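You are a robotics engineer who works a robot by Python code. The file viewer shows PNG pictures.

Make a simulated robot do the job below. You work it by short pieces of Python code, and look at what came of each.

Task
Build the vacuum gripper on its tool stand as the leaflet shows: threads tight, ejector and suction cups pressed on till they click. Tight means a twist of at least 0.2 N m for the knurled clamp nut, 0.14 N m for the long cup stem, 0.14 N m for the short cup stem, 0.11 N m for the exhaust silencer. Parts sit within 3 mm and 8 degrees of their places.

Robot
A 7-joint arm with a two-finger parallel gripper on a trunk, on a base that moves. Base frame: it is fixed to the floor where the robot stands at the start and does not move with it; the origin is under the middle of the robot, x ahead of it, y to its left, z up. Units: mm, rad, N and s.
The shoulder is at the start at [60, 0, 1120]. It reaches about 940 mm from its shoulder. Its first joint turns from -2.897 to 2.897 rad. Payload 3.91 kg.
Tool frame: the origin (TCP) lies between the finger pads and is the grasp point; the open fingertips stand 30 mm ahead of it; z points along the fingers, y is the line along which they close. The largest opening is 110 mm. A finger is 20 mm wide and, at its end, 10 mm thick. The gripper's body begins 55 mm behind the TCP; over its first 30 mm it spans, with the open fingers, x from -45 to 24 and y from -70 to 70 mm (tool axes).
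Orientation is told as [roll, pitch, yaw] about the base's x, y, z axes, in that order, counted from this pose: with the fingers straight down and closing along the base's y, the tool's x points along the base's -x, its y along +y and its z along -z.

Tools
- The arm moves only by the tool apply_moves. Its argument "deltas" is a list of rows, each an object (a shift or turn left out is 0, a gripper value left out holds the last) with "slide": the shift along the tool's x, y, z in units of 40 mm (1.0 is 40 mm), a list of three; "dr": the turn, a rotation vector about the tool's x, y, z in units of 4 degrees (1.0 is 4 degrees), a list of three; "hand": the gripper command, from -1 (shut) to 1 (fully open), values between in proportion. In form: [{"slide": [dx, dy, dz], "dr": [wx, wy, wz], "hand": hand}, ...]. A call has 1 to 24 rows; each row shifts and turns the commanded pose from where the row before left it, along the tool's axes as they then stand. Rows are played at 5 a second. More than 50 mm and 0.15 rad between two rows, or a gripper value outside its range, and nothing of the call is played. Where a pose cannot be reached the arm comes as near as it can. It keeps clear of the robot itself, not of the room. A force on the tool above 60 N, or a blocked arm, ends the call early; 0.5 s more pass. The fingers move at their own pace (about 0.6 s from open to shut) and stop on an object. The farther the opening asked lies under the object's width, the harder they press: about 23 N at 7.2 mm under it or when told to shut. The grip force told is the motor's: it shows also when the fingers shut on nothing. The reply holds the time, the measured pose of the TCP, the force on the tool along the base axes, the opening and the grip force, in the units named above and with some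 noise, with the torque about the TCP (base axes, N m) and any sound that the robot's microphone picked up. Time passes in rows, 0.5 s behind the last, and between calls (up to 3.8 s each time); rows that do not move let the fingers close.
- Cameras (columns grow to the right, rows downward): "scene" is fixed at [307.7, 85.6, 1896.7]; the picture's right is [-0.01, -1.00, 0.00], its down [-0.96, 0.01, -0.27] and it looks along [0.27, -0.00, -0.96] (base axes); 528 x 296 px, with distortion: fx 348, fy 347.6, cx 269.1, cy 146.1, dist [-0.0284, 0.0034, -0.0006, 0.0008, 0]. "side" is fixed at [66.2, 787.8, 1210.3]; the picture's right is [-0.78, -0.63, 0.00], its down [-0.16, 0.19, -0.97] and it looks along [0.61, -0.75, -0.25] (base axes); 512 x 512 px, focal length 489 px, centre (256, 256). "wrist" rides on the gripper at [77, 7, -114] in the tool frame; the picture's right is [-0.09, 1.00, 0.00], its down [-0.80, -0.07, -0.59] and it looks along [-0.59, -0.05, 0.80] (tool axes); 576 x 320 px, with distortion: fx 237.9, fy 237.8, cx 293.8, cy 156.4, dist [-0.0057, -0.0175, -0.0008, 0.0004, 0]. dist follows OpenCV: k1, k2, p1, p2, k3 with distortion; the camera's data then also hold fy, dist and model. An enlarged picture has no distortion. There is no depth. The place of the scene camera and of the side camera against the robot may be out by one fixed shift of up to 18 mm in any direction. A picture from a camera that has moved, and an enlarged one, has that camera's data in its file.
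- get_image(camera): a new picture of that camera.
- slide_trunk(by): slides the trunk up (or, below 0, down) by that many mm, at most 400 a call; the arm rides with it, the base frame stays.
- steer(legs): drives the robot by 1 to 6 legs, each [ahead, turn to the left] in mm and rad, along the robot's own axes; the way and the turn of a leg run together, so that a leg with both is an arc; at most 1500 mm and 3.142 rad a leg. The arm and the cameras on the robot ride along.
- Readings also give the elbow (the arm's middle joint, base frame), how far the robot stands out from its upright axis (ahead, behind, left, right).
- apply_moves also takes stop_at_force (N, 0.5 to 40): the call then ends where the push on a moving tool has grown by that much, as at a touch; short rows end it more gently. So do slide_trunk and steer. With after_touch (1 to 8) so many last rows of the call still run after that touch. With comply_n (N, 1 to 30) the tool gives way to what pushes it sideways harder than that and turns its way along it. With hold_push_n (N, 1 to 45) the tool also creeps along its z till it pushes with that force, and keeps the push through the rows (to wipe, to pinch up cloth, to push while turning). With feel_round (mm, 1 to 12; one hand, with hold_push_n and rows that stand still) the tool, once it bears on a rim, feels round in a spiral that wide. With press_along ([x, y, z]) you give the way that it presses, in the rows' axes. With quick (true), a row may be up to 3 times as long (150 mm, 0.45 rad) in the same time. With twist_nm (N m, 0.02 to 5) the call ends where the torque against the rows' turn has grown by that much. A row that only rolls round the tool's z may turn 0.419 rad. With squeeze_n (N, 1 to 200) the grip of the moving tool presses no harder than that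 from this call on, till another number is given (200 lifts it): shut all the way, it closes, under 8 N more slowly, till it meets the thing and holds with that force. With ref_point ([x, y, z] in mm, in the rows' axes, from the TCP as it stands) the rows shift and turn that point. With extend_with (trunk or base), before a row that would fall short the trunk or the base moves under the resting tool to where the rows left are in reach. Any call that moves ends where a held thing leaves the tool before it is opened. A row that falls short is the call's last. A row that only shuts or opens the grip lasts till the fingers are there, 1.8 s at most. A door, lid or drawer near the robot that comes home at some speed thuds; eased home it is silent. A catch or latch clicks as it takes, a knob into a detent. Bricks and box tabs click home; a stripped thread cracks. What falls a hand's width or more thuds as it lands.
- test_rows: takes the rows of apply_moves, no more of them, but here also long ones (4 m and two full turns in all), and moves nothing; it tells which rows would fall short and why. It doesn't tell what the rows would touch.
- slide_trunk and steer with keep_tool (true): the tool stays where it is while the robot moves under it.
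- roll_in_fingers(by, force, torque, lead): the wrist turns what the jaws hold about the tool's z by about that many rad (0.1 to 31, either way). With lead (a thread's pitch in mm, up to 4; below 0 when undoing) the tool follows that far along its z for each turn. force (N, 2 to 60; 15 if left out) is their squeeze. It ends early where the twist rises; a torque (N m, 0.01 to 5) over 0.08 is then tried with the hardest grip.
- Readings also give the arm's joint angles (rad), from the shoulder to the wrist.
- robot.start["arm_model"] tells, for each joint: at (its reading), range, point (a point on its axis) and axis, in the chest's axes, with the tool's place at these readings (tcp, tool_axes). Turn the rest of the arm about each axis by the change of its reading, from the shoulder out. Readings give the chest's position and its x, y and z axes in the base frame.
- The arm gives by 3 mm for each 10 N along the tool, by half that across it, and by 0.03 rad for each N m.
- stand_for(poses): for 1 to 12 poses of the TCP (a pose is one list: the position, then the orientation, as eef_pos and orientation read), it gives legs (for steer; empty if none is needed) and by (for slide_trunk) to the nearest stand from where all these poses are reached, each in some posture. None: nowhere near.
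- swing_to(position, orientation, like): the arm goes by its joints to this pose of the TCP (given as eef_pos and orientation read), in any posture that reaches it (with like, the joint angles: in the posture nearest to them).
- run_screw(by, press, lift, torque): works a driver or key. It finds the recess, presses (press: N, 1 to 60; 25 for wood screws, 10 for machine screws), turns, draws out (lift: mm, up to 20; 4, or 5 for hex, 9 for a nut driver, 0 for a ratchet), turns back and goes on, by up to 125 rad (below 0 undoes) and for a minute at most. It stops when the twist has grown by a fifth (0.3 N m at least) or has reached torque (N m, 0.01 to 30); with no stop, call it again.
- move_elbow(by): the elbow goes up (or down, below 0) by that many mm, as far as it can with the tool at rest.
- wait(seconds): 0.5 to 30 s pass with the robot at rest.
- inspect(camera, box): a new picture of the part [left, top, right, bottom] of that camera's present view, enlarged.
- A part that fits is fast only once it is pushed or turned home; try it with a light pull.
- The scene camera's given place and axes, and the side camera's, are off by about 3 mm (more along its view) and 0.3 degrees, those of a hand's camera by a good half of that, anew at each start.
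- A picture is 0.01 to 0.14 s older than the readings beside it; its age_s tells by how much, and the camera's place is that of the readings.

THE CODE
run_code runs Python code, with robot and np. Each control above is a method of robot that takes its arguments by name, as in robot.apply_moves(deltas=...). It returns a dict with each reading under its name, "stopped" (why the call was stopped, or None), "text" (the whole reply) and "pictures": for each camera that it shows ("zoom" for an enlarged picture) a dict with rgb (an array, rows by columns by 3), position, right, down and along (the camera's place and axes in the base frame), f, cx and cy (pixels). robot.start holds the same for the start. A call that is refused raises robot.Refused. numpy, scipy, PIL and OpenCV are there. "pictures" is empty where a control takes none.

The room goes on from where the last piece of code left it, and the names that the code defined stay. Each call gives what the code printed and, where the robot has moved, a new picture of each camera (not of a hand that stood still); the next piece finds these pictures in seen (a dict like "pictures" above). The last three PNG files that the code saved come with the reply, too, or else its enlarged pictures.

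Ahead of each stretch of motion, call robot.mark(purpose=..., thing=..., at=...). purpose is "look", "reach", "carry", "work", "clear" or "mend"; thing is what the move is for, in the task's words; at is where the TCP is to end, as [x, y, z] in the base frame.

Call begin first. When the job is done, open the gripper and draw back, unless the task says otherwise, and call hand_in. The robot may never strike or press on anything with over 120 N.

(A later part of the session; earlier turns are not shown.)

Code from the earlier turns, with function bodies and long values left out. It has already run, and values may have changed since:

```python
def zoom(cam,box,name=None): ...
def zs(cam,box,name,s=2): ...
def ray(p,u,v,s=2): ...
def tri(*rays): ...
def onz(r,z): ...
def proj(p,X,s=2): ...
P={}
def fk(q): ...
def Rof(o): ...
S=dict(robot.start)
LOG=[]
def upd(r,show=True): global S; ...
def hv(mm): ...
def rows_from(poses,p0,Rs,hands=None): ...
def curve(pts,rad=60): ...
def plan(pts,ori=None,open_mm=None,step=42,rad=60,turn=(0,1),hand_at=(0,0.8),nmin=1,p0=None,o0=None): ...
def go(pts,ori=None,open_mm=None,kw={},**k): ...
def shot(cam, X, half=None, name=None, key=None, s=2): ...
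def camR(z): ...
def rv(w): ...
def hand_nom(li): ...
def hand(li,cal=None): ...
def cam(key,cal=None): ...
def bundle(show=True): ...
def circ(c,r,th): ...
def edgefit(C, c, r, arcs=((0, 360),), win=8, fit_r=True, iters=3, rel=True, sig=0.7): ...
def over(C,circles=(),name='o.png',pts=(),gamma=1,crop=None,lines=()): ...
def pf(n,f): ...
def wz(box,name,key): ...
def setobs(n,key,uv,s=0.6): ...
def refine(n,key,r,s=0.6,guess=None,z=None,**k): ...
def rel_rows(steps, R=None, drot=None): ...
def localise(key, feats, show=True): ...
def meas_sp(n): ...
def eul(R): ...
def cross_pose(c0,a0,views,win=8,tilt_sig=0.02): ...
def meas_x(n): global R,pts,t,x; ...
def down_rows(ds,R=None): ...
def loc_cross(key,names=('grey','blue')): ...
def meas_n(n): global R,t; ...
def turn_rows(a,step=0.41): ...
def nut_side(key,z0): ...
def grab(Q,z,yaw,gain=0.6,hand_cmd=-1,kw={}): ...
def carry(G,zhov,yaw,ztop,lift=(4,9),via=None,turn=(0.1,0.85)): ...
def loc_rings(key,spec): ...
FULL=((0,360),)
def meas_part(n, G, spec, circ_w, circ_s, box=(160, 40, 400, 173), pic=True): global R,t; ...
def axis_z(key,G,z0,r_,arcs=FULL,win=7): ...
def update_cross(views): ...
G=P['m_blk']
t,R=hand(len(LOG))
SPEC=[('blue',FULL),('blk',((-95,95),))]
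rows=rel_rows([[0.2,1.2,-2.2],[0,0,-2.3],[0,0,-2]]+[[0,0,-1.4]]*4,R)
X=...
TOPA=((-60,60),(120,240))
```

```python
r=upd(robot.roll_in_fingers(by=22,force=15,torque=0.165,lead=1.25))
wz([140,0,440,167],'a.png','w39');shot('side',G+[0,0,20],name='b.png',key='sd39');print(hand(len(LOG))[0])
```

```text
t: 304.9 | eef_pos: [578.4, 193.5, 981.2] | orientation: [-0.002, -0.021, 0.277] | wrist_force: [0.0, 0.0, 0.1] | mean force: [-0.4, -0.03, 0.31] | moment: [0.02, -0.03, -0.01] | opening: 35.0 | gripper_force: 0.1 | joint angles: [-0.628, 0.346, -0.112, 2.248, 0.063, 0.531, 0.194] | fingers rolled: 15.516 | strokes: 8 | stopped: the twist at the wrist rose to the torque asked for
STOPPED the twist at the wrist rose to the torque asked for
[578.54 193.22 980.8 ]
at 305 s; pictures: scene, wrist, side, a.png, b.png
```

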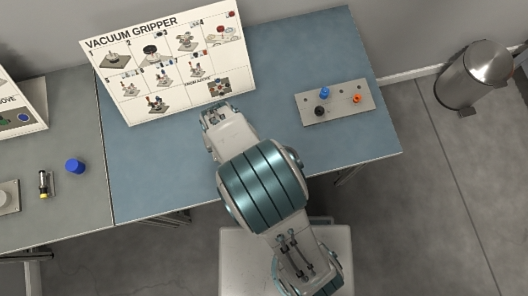

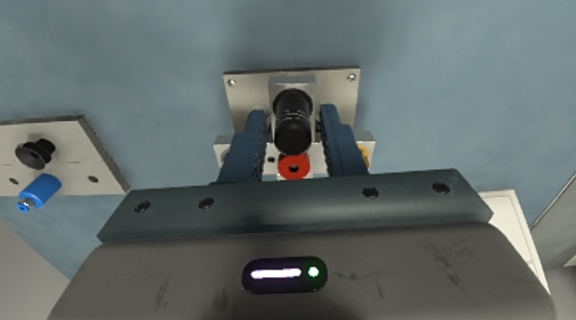

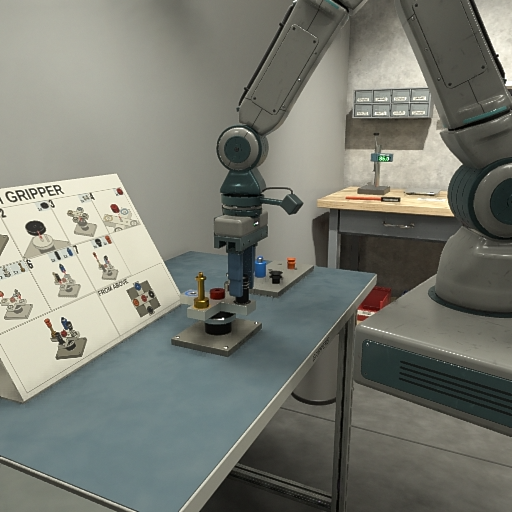

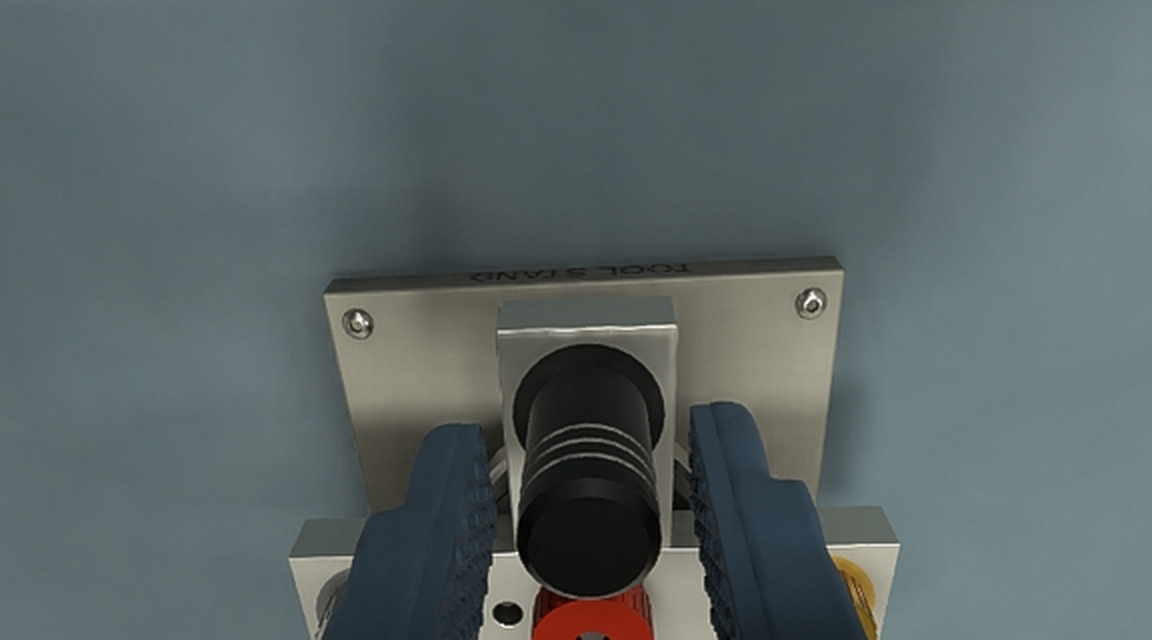

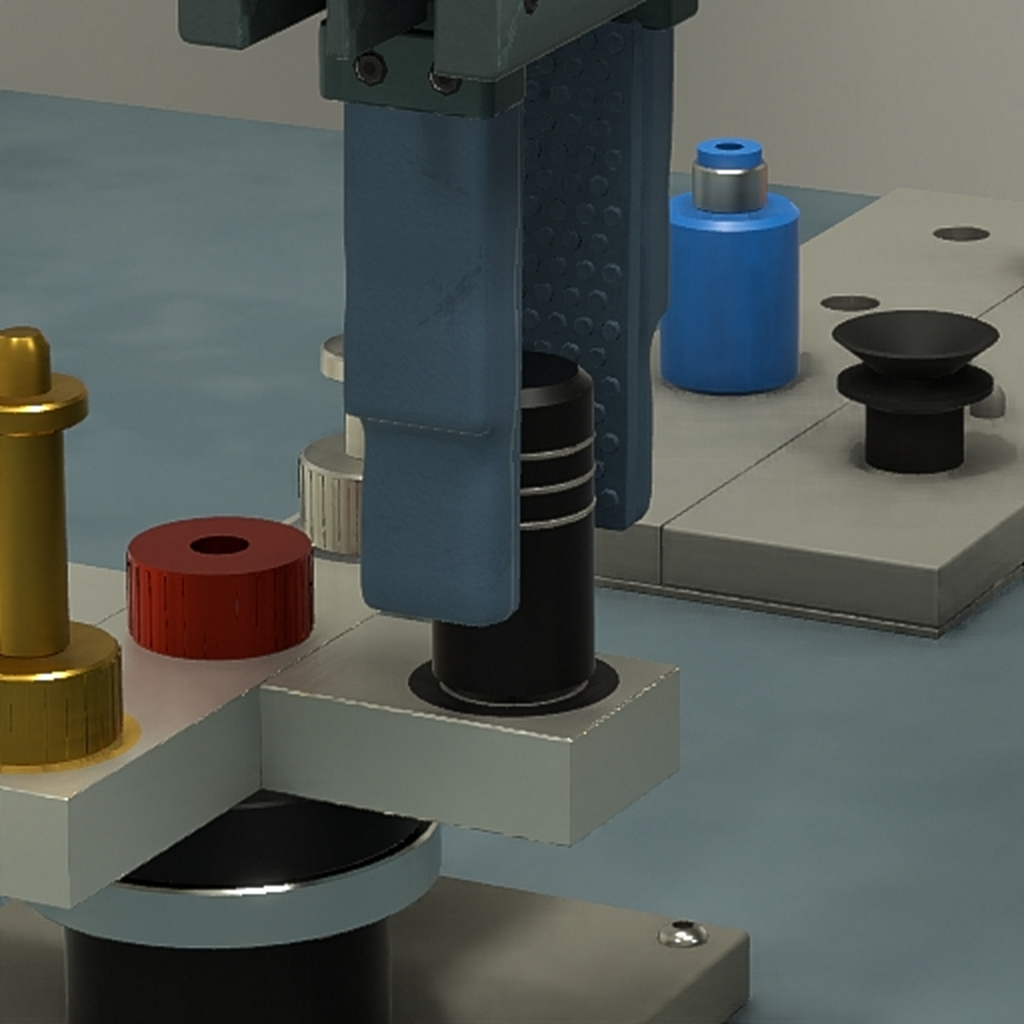

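```python
t,R=hand(len(LOG));Q=P['ej']
robot.mark(purpose='reach',thing='ejector',at=[Q[0],Q[1],915])
e=eul(R);e[:2]*=0.85
go([[t[0],t[1],1060],[Q[0],Q[1],1020],[Q[0],Q[1],938]],ori=1.9,open_mm=46,hand_at=(0.2,1),turn=(0.12,0.88),rad=45,p0=t,o0=e)
wz([200,60,420,182],'a.png','w40');shot('side',Q-[0,0,10],name='b.png',key='sd40')
t,R=hand(len(LOG));print(t,eul(R)*1000)
shot('scene',P['stud'],key='sc40');shot('side',P['stud']+[0,0,10],key='sd40s',name='c.png')
update_cross([('sc40','blue',FULL),('sd40s','blue',FULL),('sd40s','blk',((-100,100),)),('sc40','blk',((-90,90),))])
axis_z('sd40s',P['m_blk'],978.6,9.5,TOPA)
C=cam('w40');f=edgefit(C,Q,2.85,win=12);pf('top',f);f=edgefit(C,f['c'],6.5,arcs=((110,250),),win=4);pf('top',f)
g=edgefit(C,np.r_[f['c'][:2],874.5],13.8,arcs=((-60,60),),win=8,fit_r=False);pf('foot',g);print(R.T@(f['c']-t),R.T@(g['c']-t),Q)
```

```text
t: 308.7 | eef_pos: [766.7, -93.7, 939.7] | orientation: [0.0, -0.003, 1.904] | wrist_force: [0.5, 0.5, -0.2] | moment: [0.0, 0.0, -0.01] | opening: 46.1 | gripper_force: 0.0 | joint angles: [0.208, 0.696, 0.037, 1.742, -0.031, 0.709, -2.056] | joints allow a turn about the tool's z of: [5.934, -1.745]
[766.48 -94.4  940.13] [   1.12   -3.9  1902.55]
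cross [625.92 203.41] -77.53786835824873 [ 0.05  0.18 -0.05 -0.07 -0.08  0.39  0.24 -0.13]
z 978.58 over cross 45.91 [0.01, 0.01] 0.26
top [766.32 -93.27 921.27] r 2.90 uv [487.41 369.3 ] med 0.45 120
top [766.39 -93.38 921.27] r 6.61 uv [487.07 368.43] med 0.20 41
foot [766.39 -93.58 874.5 ] r 13.80 uv [486.42 212.88] med 0.25 40
[-0.92 -0.27 18.86] [-0.55 -0.26 65.63] [766.6  -92.46 921.27]
at 309 s; pictures: scene, wrist, side, a.png, b.png, c.png
```

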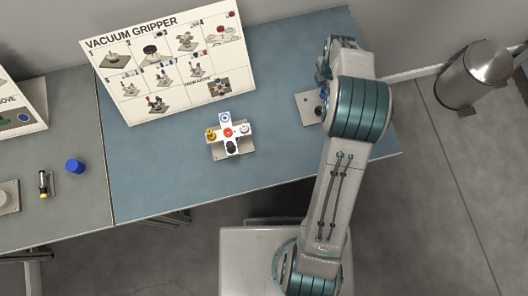

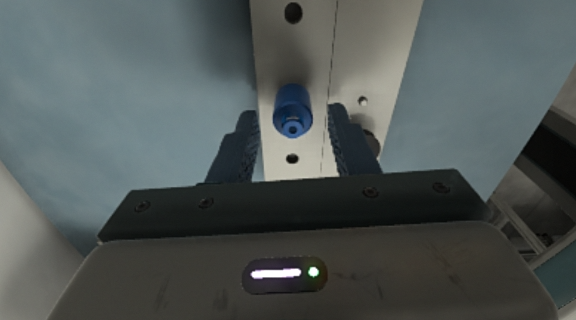

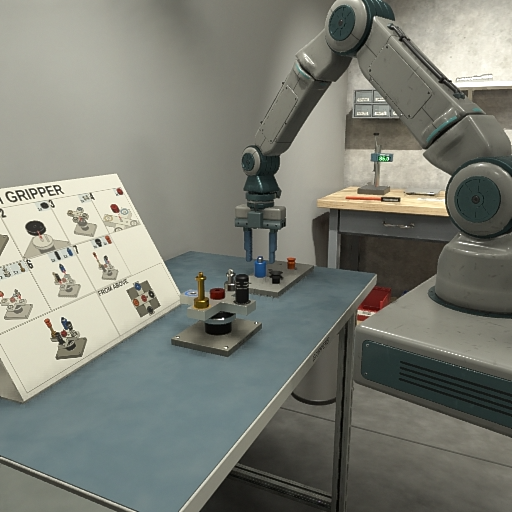

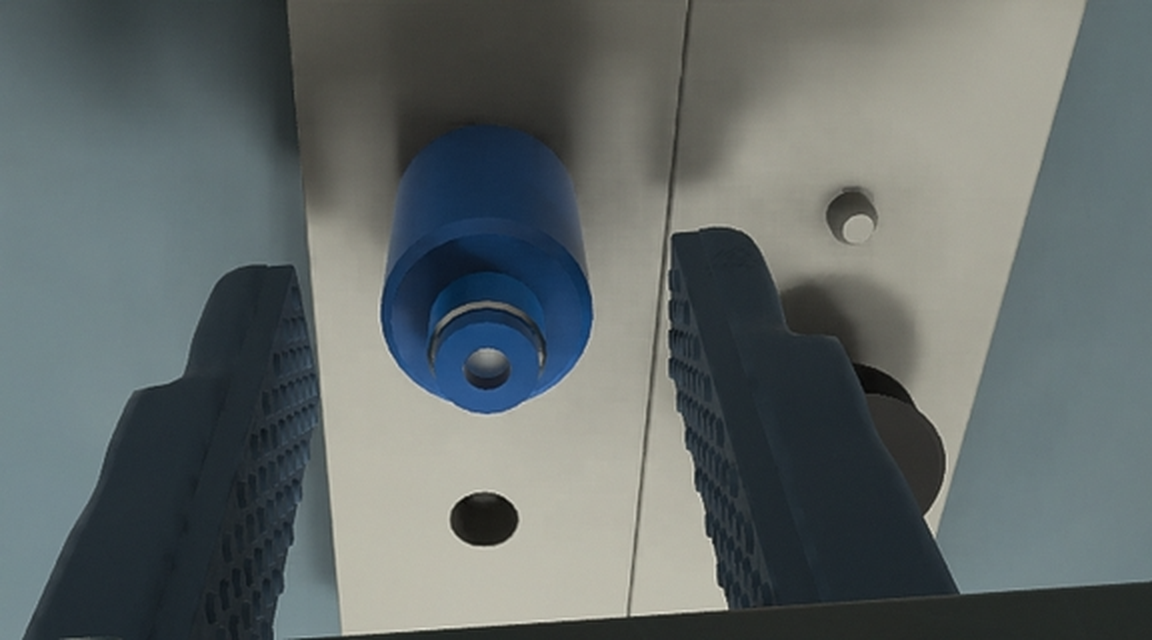

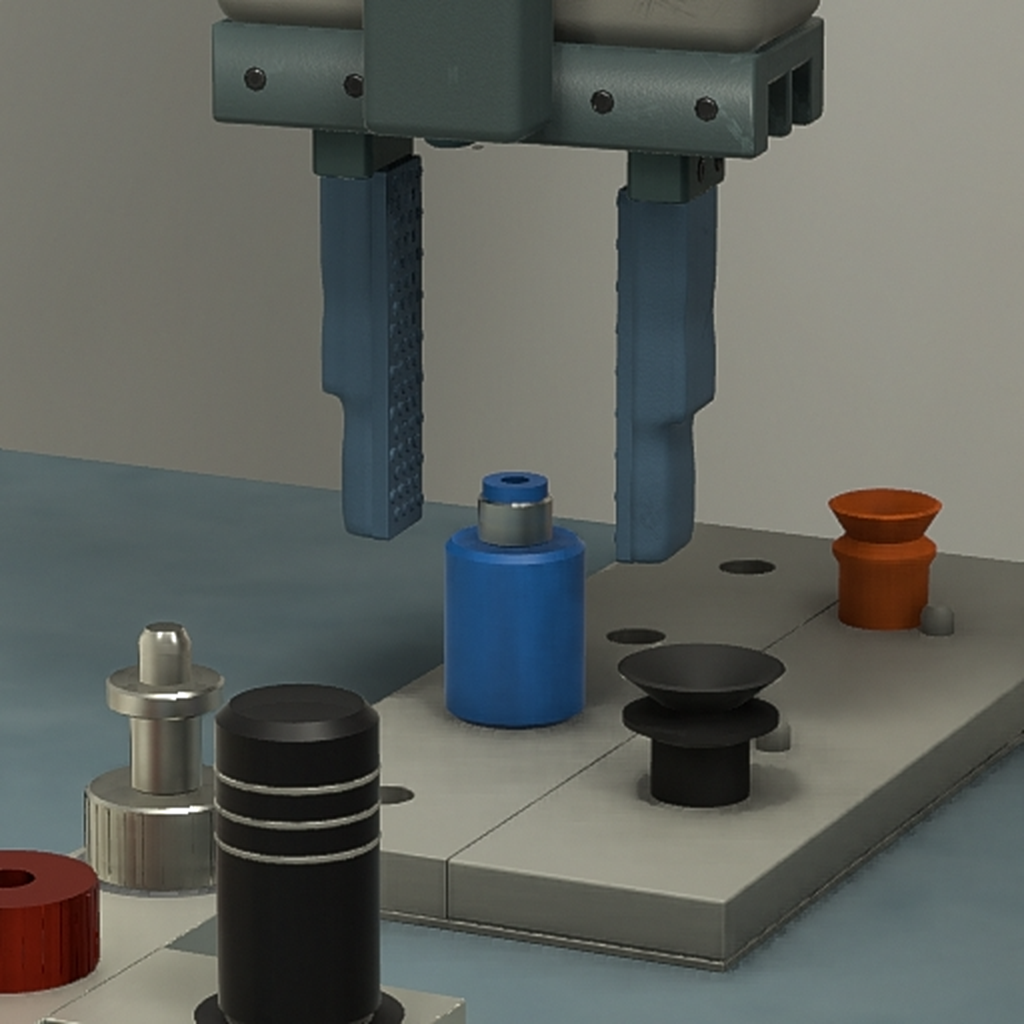

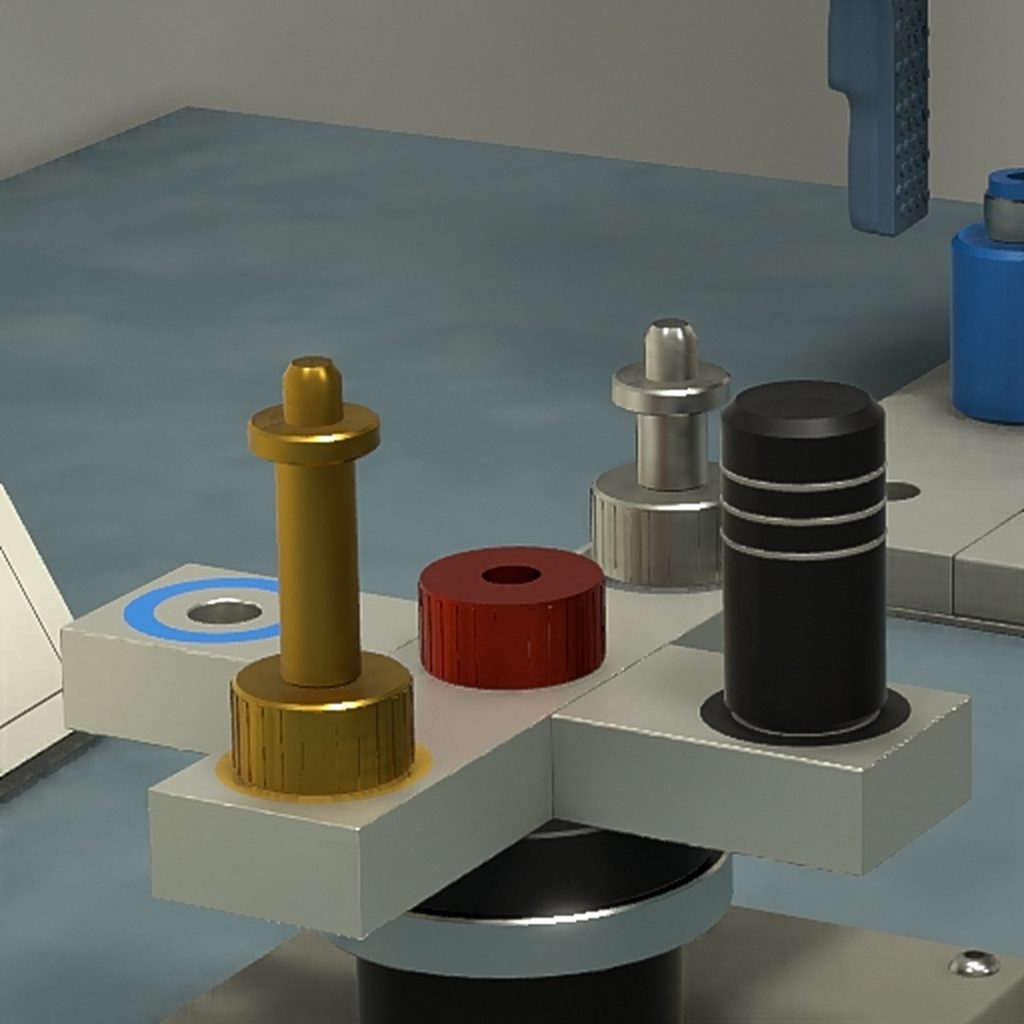

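```python
grab(f['c'],915,1.9,gain=0.45)
wz([200,60,420,182],None,'w41');t,R=hand(len(LOG));print(t,eul(R)*1000)
f=edgefit(cam('w41'),np.r_[t[:2],Q[2]],2.88,win=12);pf('top',f);print(R.T@(f['c']-t))
assert 24<S['opening']<29
G=P['m_blue'];robot.mark(purpose='carry',thing='ejector',at=[G[0],G[1],978])
carry(G,990,2.35,1035)
wz([170,20,440,170],'a.png','w42');shot('side',G+[0,0,20],name='b.png',key='sd42')
t,R=hand(len(LOG));print(t,eul(R)*1000,G)
```

```text
t: 310.4 | eef_pos: [766.4, -93.3, 914.0] | orientation: [-0.002, 0.001, 1.903] | wrist_force: [-1.0, -0.4, 1.0] | moment: [0.03, 0.0, 0.0] | opening: 26.7 | gripper_force: 23.5 | joint angles: [0.206, 0.742, 0.035, 1.752, -0.04, 0.646, -2.047] | joints allow a turn about the tool's z of: [5.934, -1.745]
[765.67 -92.78 914.16] [  -2.54    1.12 1902.19]
top [765.34 -91.43 921.27] r 2.94 uv [489.05 494.56] med 0.30 120
[-1.37 -0.15 -7.11]
t: 314.2 | eef_pos: [674.8, 214.9, 987.5] | orientation: [-0.003, -0.004, 2.343] | wrist_force: [-1.1, -0.8, -0.4] | moment: [-0.02, 0.0, -0.01] | opening: 26.7 | gripper_force: 22.5 | joint angles: [-0.279, 0.522, 0.23, 1.913, -0.166, 0.723, -1.738] | joints allow a turn about the tool's z of: [5.76, -2.094]
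[674.23 214.67 988.15] [  -3.13   -3.86 2342.99] [673.72 213.97 932.67]
at 314 s; pictures: scene, wrist, side, a.png, b.png
```

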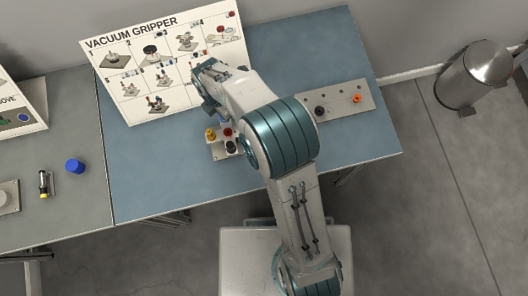

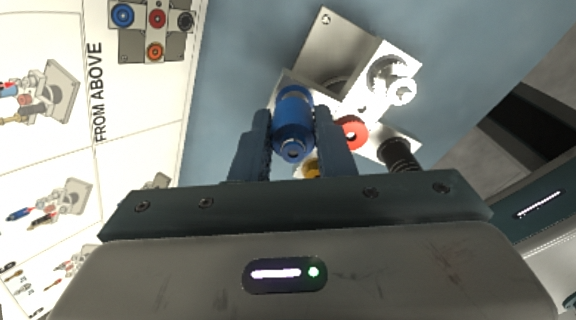

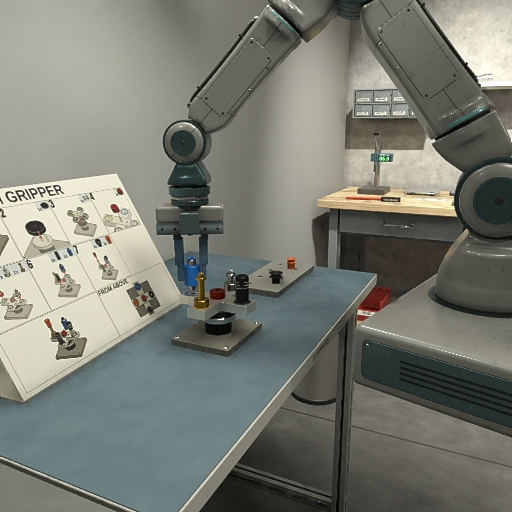

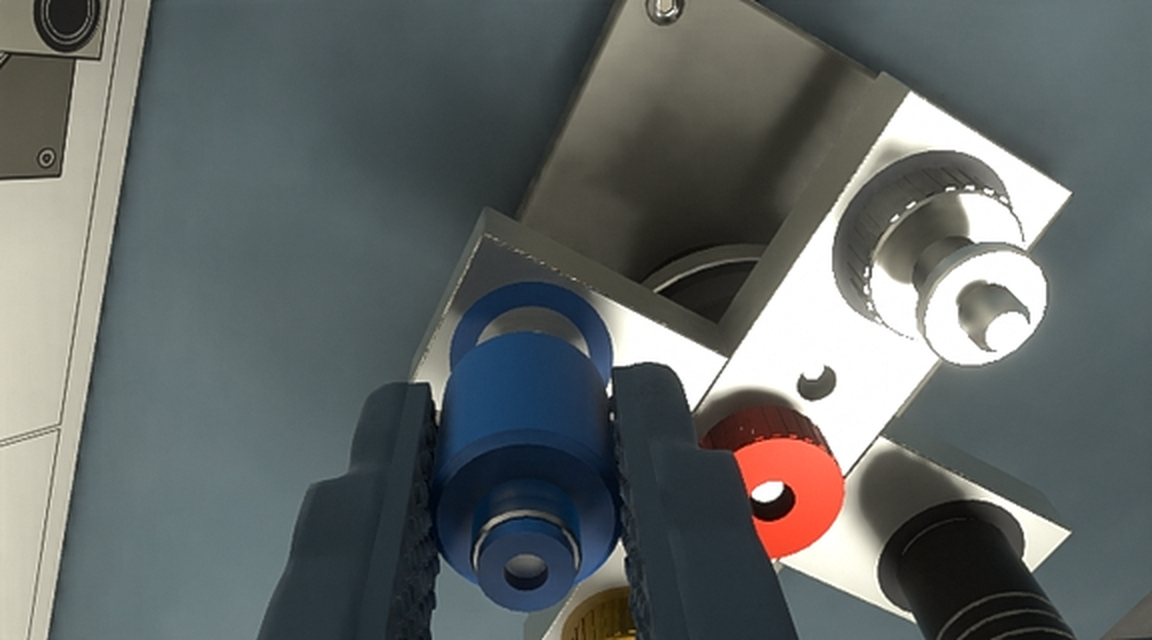

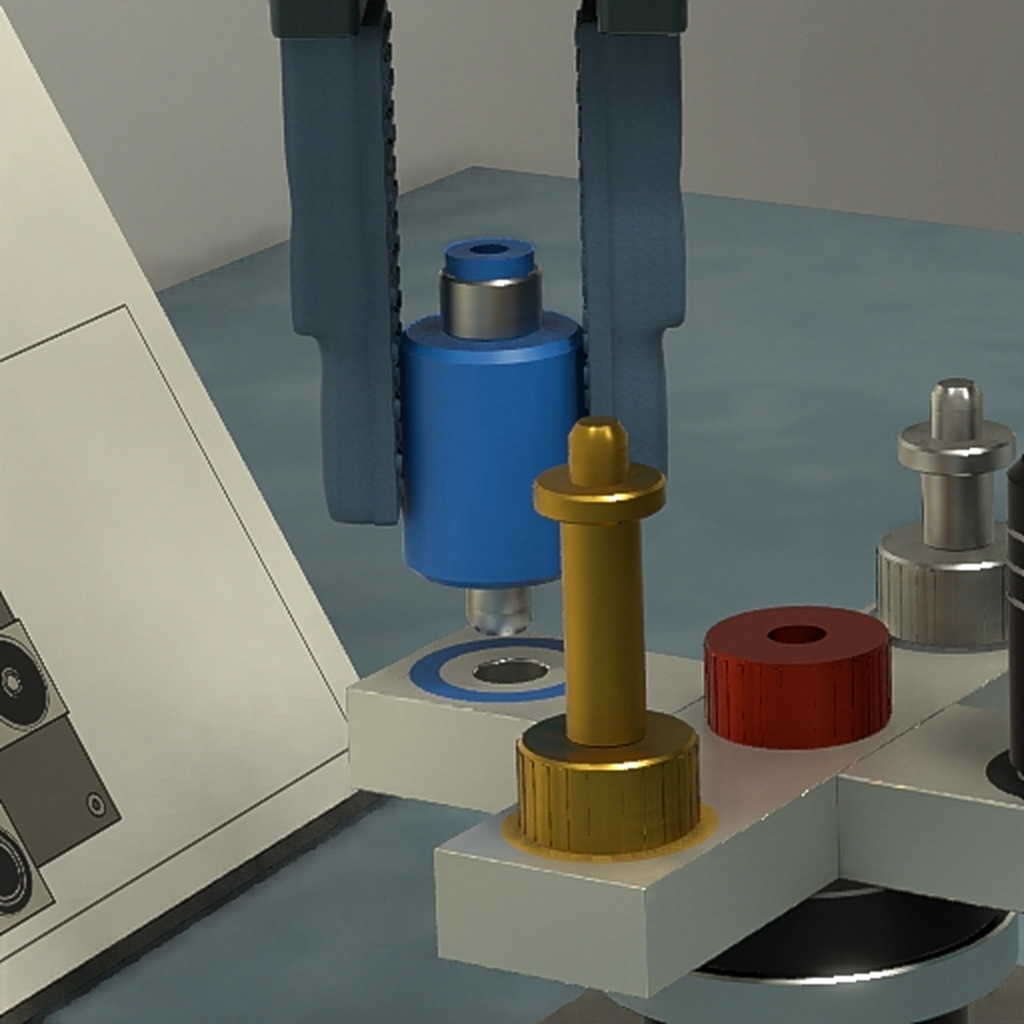

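```python
SPEC=[('blue',((-75,75),)),('grey',((-70,70),)),('blk',((-70,70),))]
X2=meas_part(42,G,SPEC,(39.5,13.8,((-60,60),)),(39.5,13.8,((-85,-45),(20,35))),box=(200,30,450,169),pic=False)
X=meas_part(42,G,SPEC,(-7,2.9,FULL),(-7,2.85,FULL),box=(200,30,450,169))
axis_z('sd42',X,X[2]-57.5,3.5,((-70,70),))
```

```text
hand corr [ 0.13 -0.05  0.26  0.03 -0.03  0.31] [-0.29  0.44 -0.07 -0.2   0.39 -0.23]
hand [674.36 214.62 988.41] [  -3.17   -3.85 2343.3 ] in hand [-0.71 -0.46 39.18] off [ 0.46  1.68 16.56] [0.42, 0.42] 0.2550197226409973 0.17405555256402572
hand corr [ 0.11 -0.04  0.28  0.03 -0.04  0.32] [-0.31  0.46 -0.07 -0.19  0.42 -0.26]
hand [674.35 214.63 988.43] [  -3.17   -3.85 2343.32] in hand [ 0.99 -0.33 -7.51] off [ 1.56  0.14 63.27] [0.37, 0.37] 0.39108309994968493 1.22778000908169
z 938.19 over cross -57.75 [0.83, 0.83] 0.73
at 314 s; pictures: a.png, b.png
```

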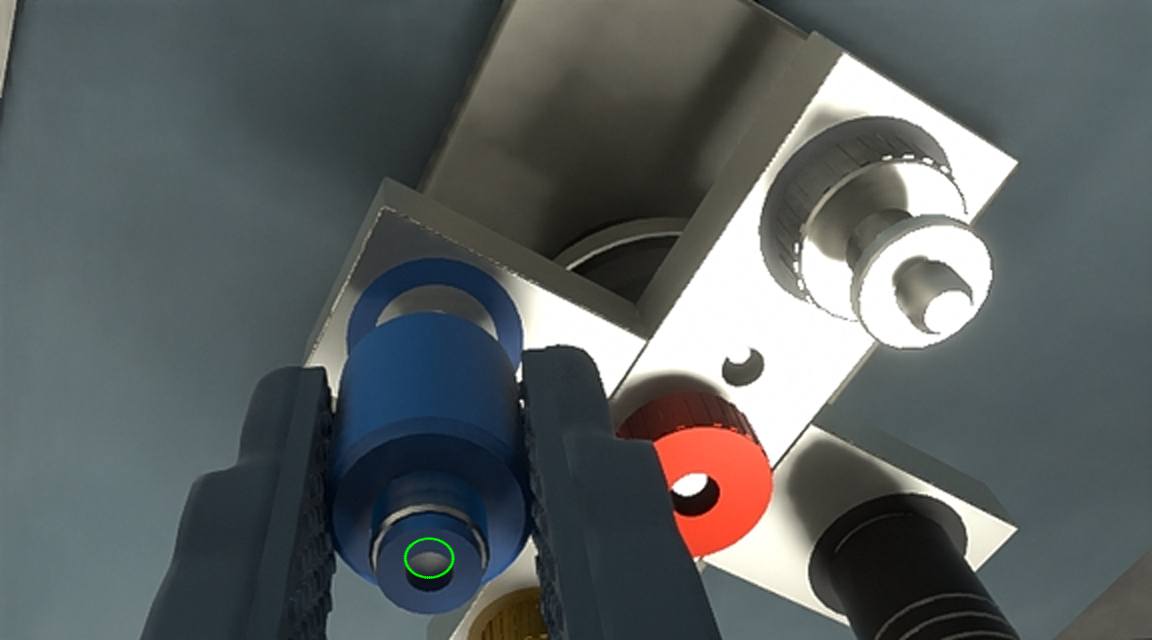

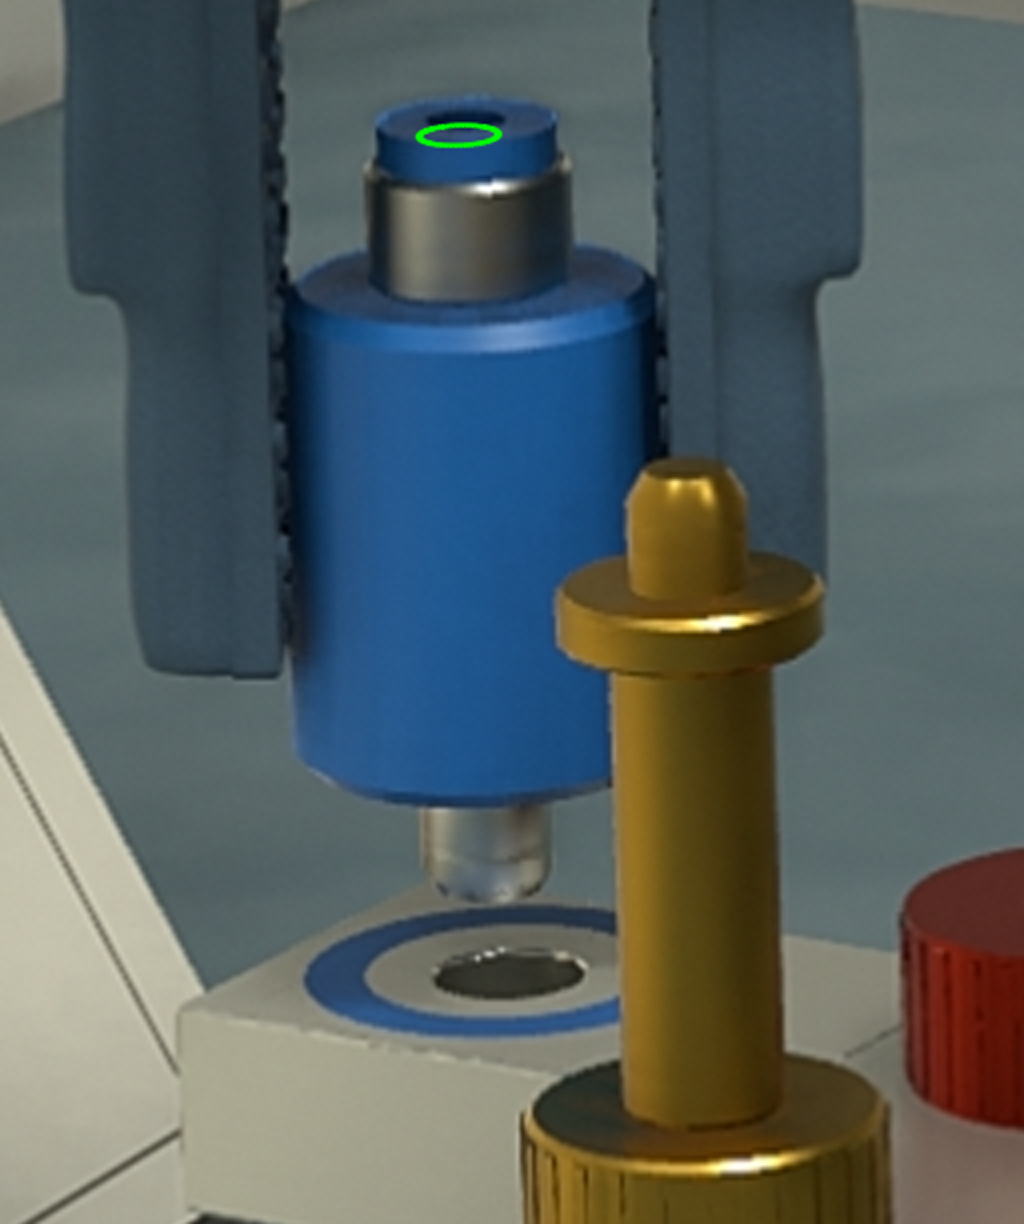

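```python
def two(kw,ks,gw,gs,r_,aw=FULL,as_=FULL,win=4):
    C=cam(kw);D=cam(ks);X0,_=tri(ray(C,*gw),ray(D,*gs))
    a=edgefit(C,onz(ray(C,*gw),X0[2]),r_,arcs=aw,win=win,fit_r=False);b=edgefit(D,onz(ray(D,*gs),X0[2]),r_,arcs=as_,win=win,fit_r=False)
    X,e=tri(ray(C,*a['uv']),ray(D,*b['uv']));print('in hand',R.T@(X-t),'off',X-G,e,round(a['med'],2),round(b['med'],2));return X
X=two('w42','sd42',(430,571),(489,216),2.87)
D=cam('sd42');cs=[(X,2.87),(X+R@[0,0,14.3],13.8),(X+R@[0,0,46.8],13.8),(X+R@[0,0,58],3.5),(X+R@[0,0,55],5)]
over(D,cs,'b.png',crop=(256,156,768,768));over(cam('w42'),cs[:3],'a.png')
```

```text
in hand [-0.01 -0.08 -8.93] off [ 0.67  0.67 64.69] [0.03, 0.03] 0.48 0.51
at 314 s; pictures: b.png, a.png
```

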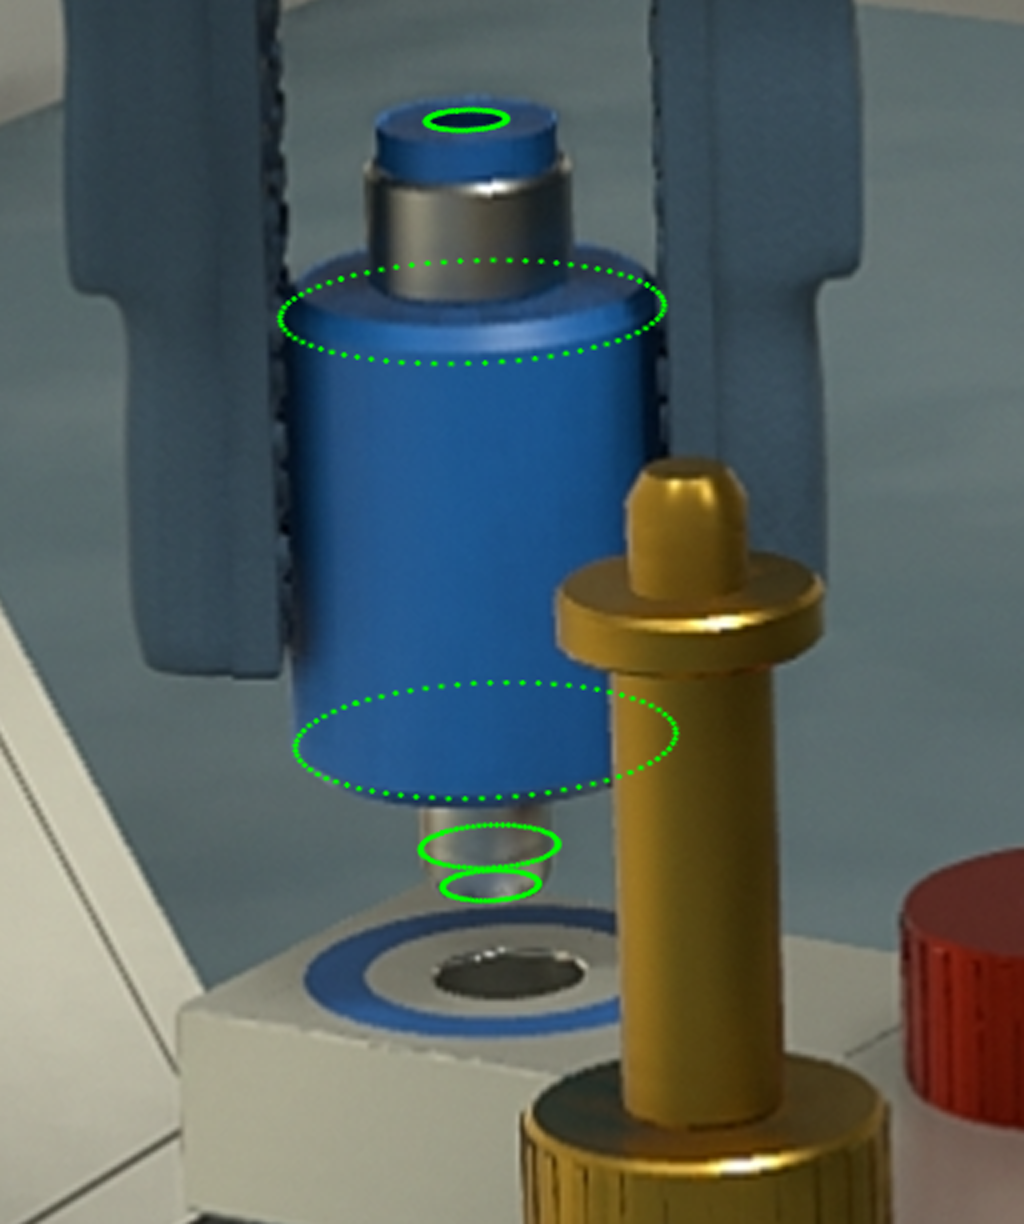

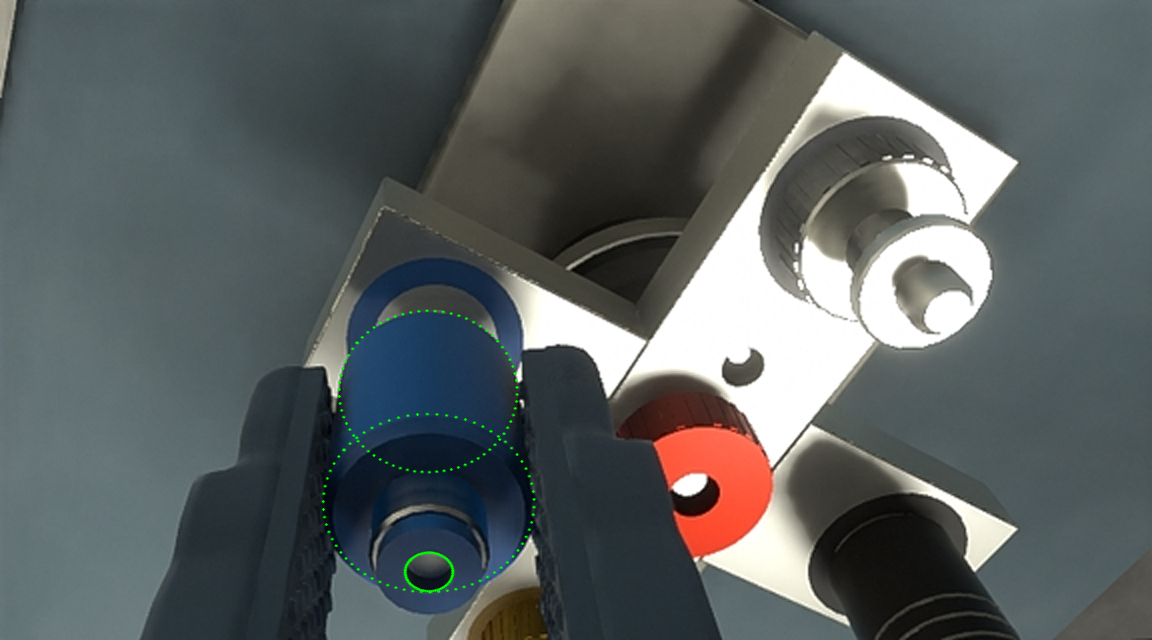

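```python
rows=rel_rows([[-0.5,-0.35,-2.2],[0,0,-2.3],[0,0,-2],[0,0,-1.6]]+[[0,0,-1.8]]*6,R,[0.001,0.002,0])
r=upd(robot.apply_moves(deltas=rows,stop_at_force=6))
def ej_z(n):
    shot('side',G+[0,0,20],name='b.png',key='sd%d'%n);D=cam('sd%d'%n)
    best=min((edgefit(D,np.r_[G[:2],z],2.85,win=3,fit_r=False) for z in np.arange(S['eef_pos'][2]+6,S['eef_pos'][2]+13,0.5)),key=lambda b:b['med']+(120-b['n'])*0.02)
    X,e=tri(ray(D,*best['uv']),(G,np.array([0,0,1.])));print('top over cross',X[2]-G[2],e,best['med'],best['uv'])
ej_z(43)
```

```text
t: 316.6 | eef_pos: [673.9, 213.4, 971.6] | orientation: [-0.002, 0.0, 2.344] | wrist_force: [-0.7, -1.4, 2.7] | moment: [-0.13, 0.03, 0.04] | opening: 26.7 | gripper_force: 22.8 | joint angles: [-0.286, 0.55, 0.222, 1.923, -0.182, 0.686, -1.726] | joints allow a turn about the tool's z of: [5.76, -2.094] | heard: snap
top over cross 48.09386030828671 [0.07, 0.07] 0.2471141959493156 [498.97 358.42]
at 317 s; pictures: scene, wrist, side, b.png
```

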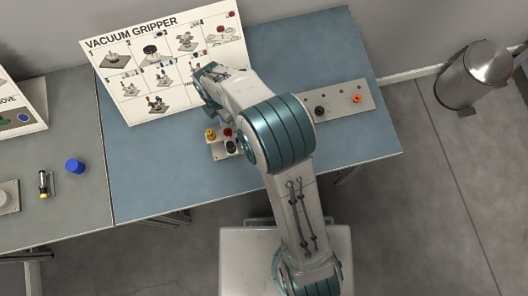

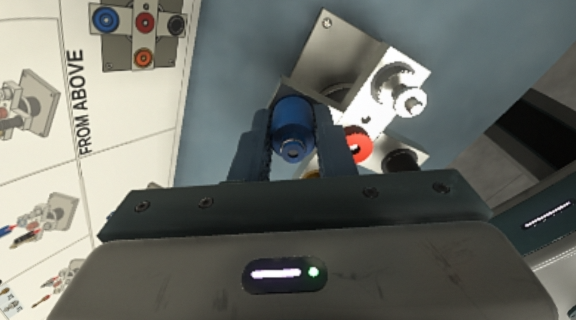

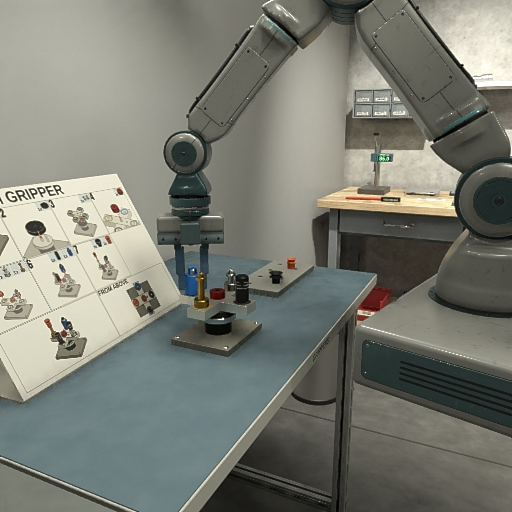

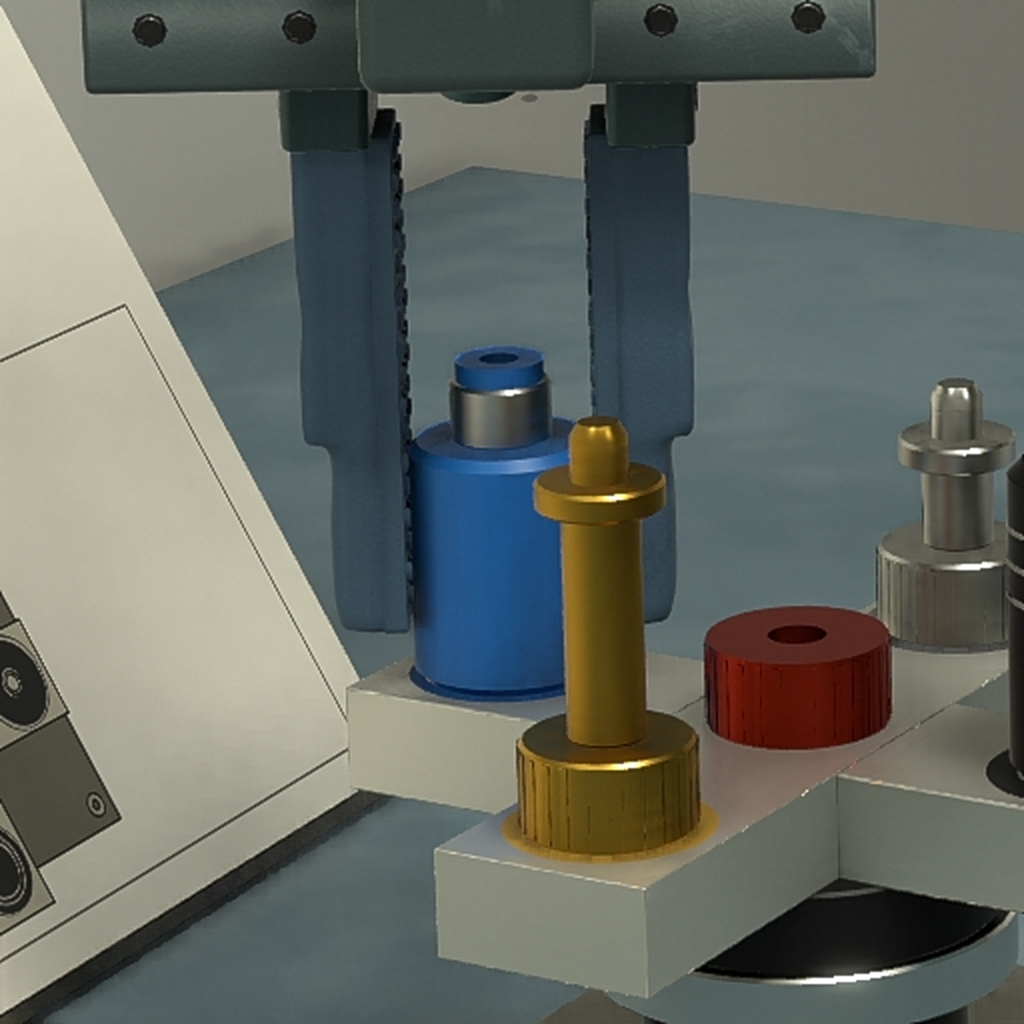

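```python
robot.mark(purpose='work',thing='ejector',at=[G[0],G[1],972.5])
r=upd(robot.apply_moves(deltas=down_rows([-1.6,-1.5])+[{}]*3))
ej_z(44)
```

```text
t: 317.7 | eef_pos: [673.9, 213.5, 971.6] | orientation: [0.0, 0.0, 2.346] | wrist_force: [-0.6, -3.2, -4.3] | mean force: [-0.38, -2.92, -4.24] | moment: [0.04, -0.03, 0.0] | opening: 26.7 | gripper_force: 22.8 | joint angles: [-0.288, 0.55, 0.222, 1.923, -0.183, 0.688, -1.724] | joints allow a turn about the tool's z of: [5.76, -2.094]
top over cross 47.8622094898227 [0.06, 0.06] 0.243191863272689 [499.15 359.93]
at 318 s; pictures: scene, wrist, side, b.png
```

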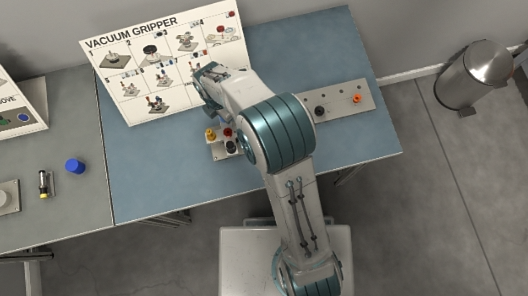

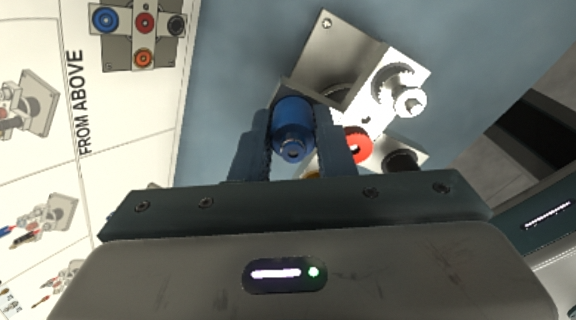

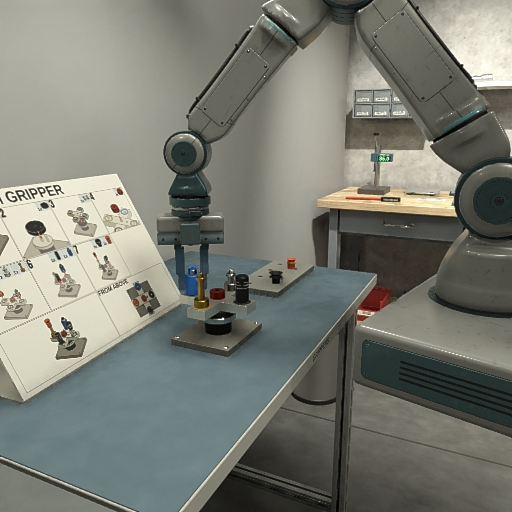

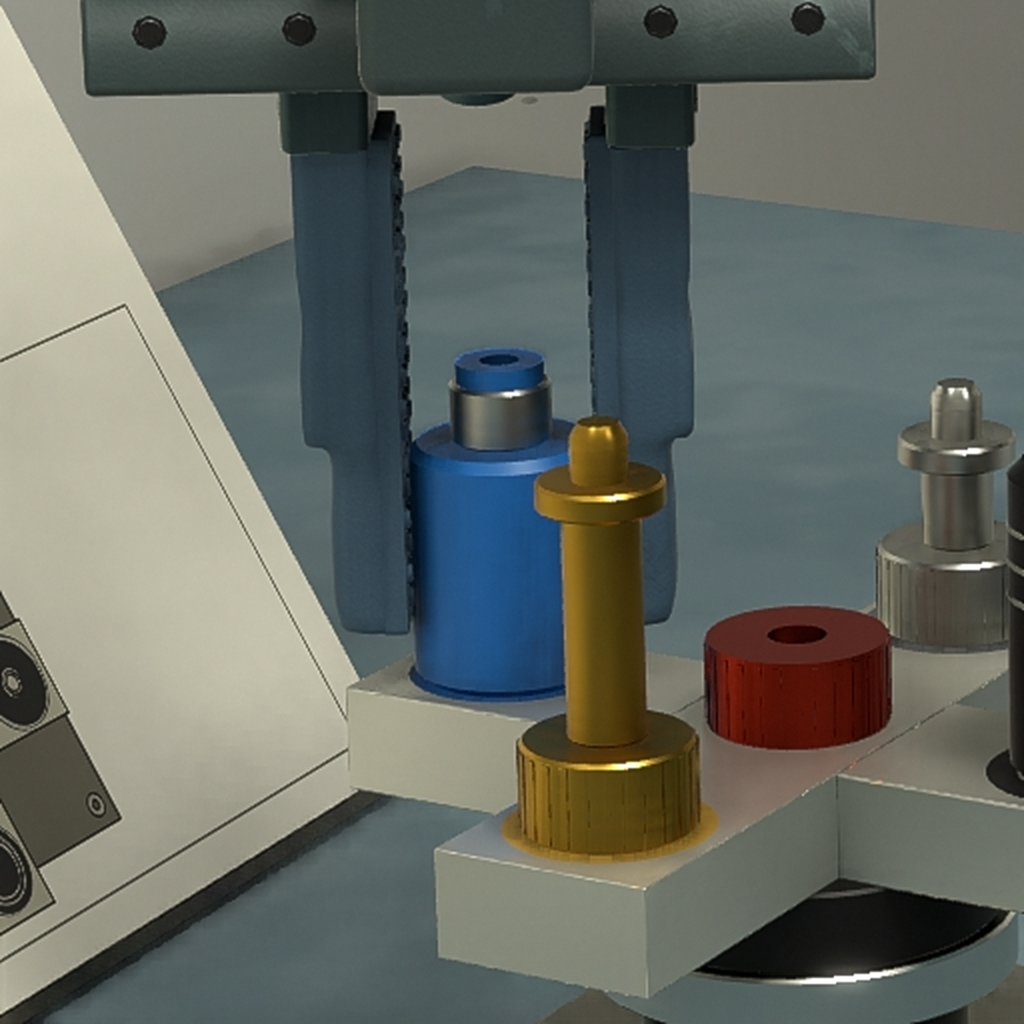

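```python
robot.mark(purpose='clear',thing='ejector',at=[G[0],G[1],1025])
upd(robot.apply_moves(deltas=[{'hand':hv(44)}]))
wz([200,60,420,182],None,'w45');t,R=hand(len(LOG));Q=P['cupB']
robot.mark(purpose='reach',thing='black suction cup',at=[Q[0],Q[1],912])
e=eul(R);e[:2]*=0.6
go([[t[0],t[1],1062],[Q[0],Q[1],1025],[Q[0],Q[1],934]],ori=2.1,open_mm=50,hand_at=(0.3,1),turn=(0.15,0.85),rad=45,p0=t,o0=e)
wz([200,40,420,162],'a.png','w46');shot('side',Q-[0,0,0],name='b.png',key='sd46')
t,R=hand(len(LOG));print(t,eul(R)*1000)
shot('scene',P['stud']+[0,0,20],key='sc46',name='c.png');shot('side',P['stud']+[0,0,20],key='sd46s')
C=cam('w46');f=edgefit(C,Q,15.95,arcs=((80,280),),win=14);pf('lip',f);print(R.T@(f['c']-t),Q)
```

```text
t: 318.7 | eef_pos: [674.6, 215.0, 970.4] | orientation: [0.0, 0.0, 2.346] | wrist_force: [0.5, -0.3, 0.0] | mean force: [0.25, -0.83, 0.14] | moment: [0.0, 0.02, -0.02] | opening: 43.9 | gripper_force: 0.0 | joint angles: [-0.286, 0.552, 0.222, 1.922, -0.183, 0.688, -1.726] | joints allow a turn about the tool's z of: [5.76, -2.094]
t: 321.7 | eef_pos: [705.6, -73.5, 936.9] | orientation: [-0.001, 0.002, 2.096] | wrist_force: [0.0, 0.3, 1.1] | moment: [-0.02, -0.02, 0.0] | opening: 49.8 | gripper_force: 0.1 | joint angles: [0.223, 0.588, 0.077, 1.981, -0.082, 0.574, -2.185] | joints allow a turn about the tool's z of: [6.283, -1.745]
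[705.55 -73.72 936.87] [  -1.3     1.47 2096.43]
lip [705.51 -72.99 898.39] r 15.93 uv [486.66 399.52] med 0.09 67
[-0.71 -0.28 38.48] [705.67 -73.   898.39]
at 322 s; pictures: scene, wrist, side, a.png, b.png, c.png
```

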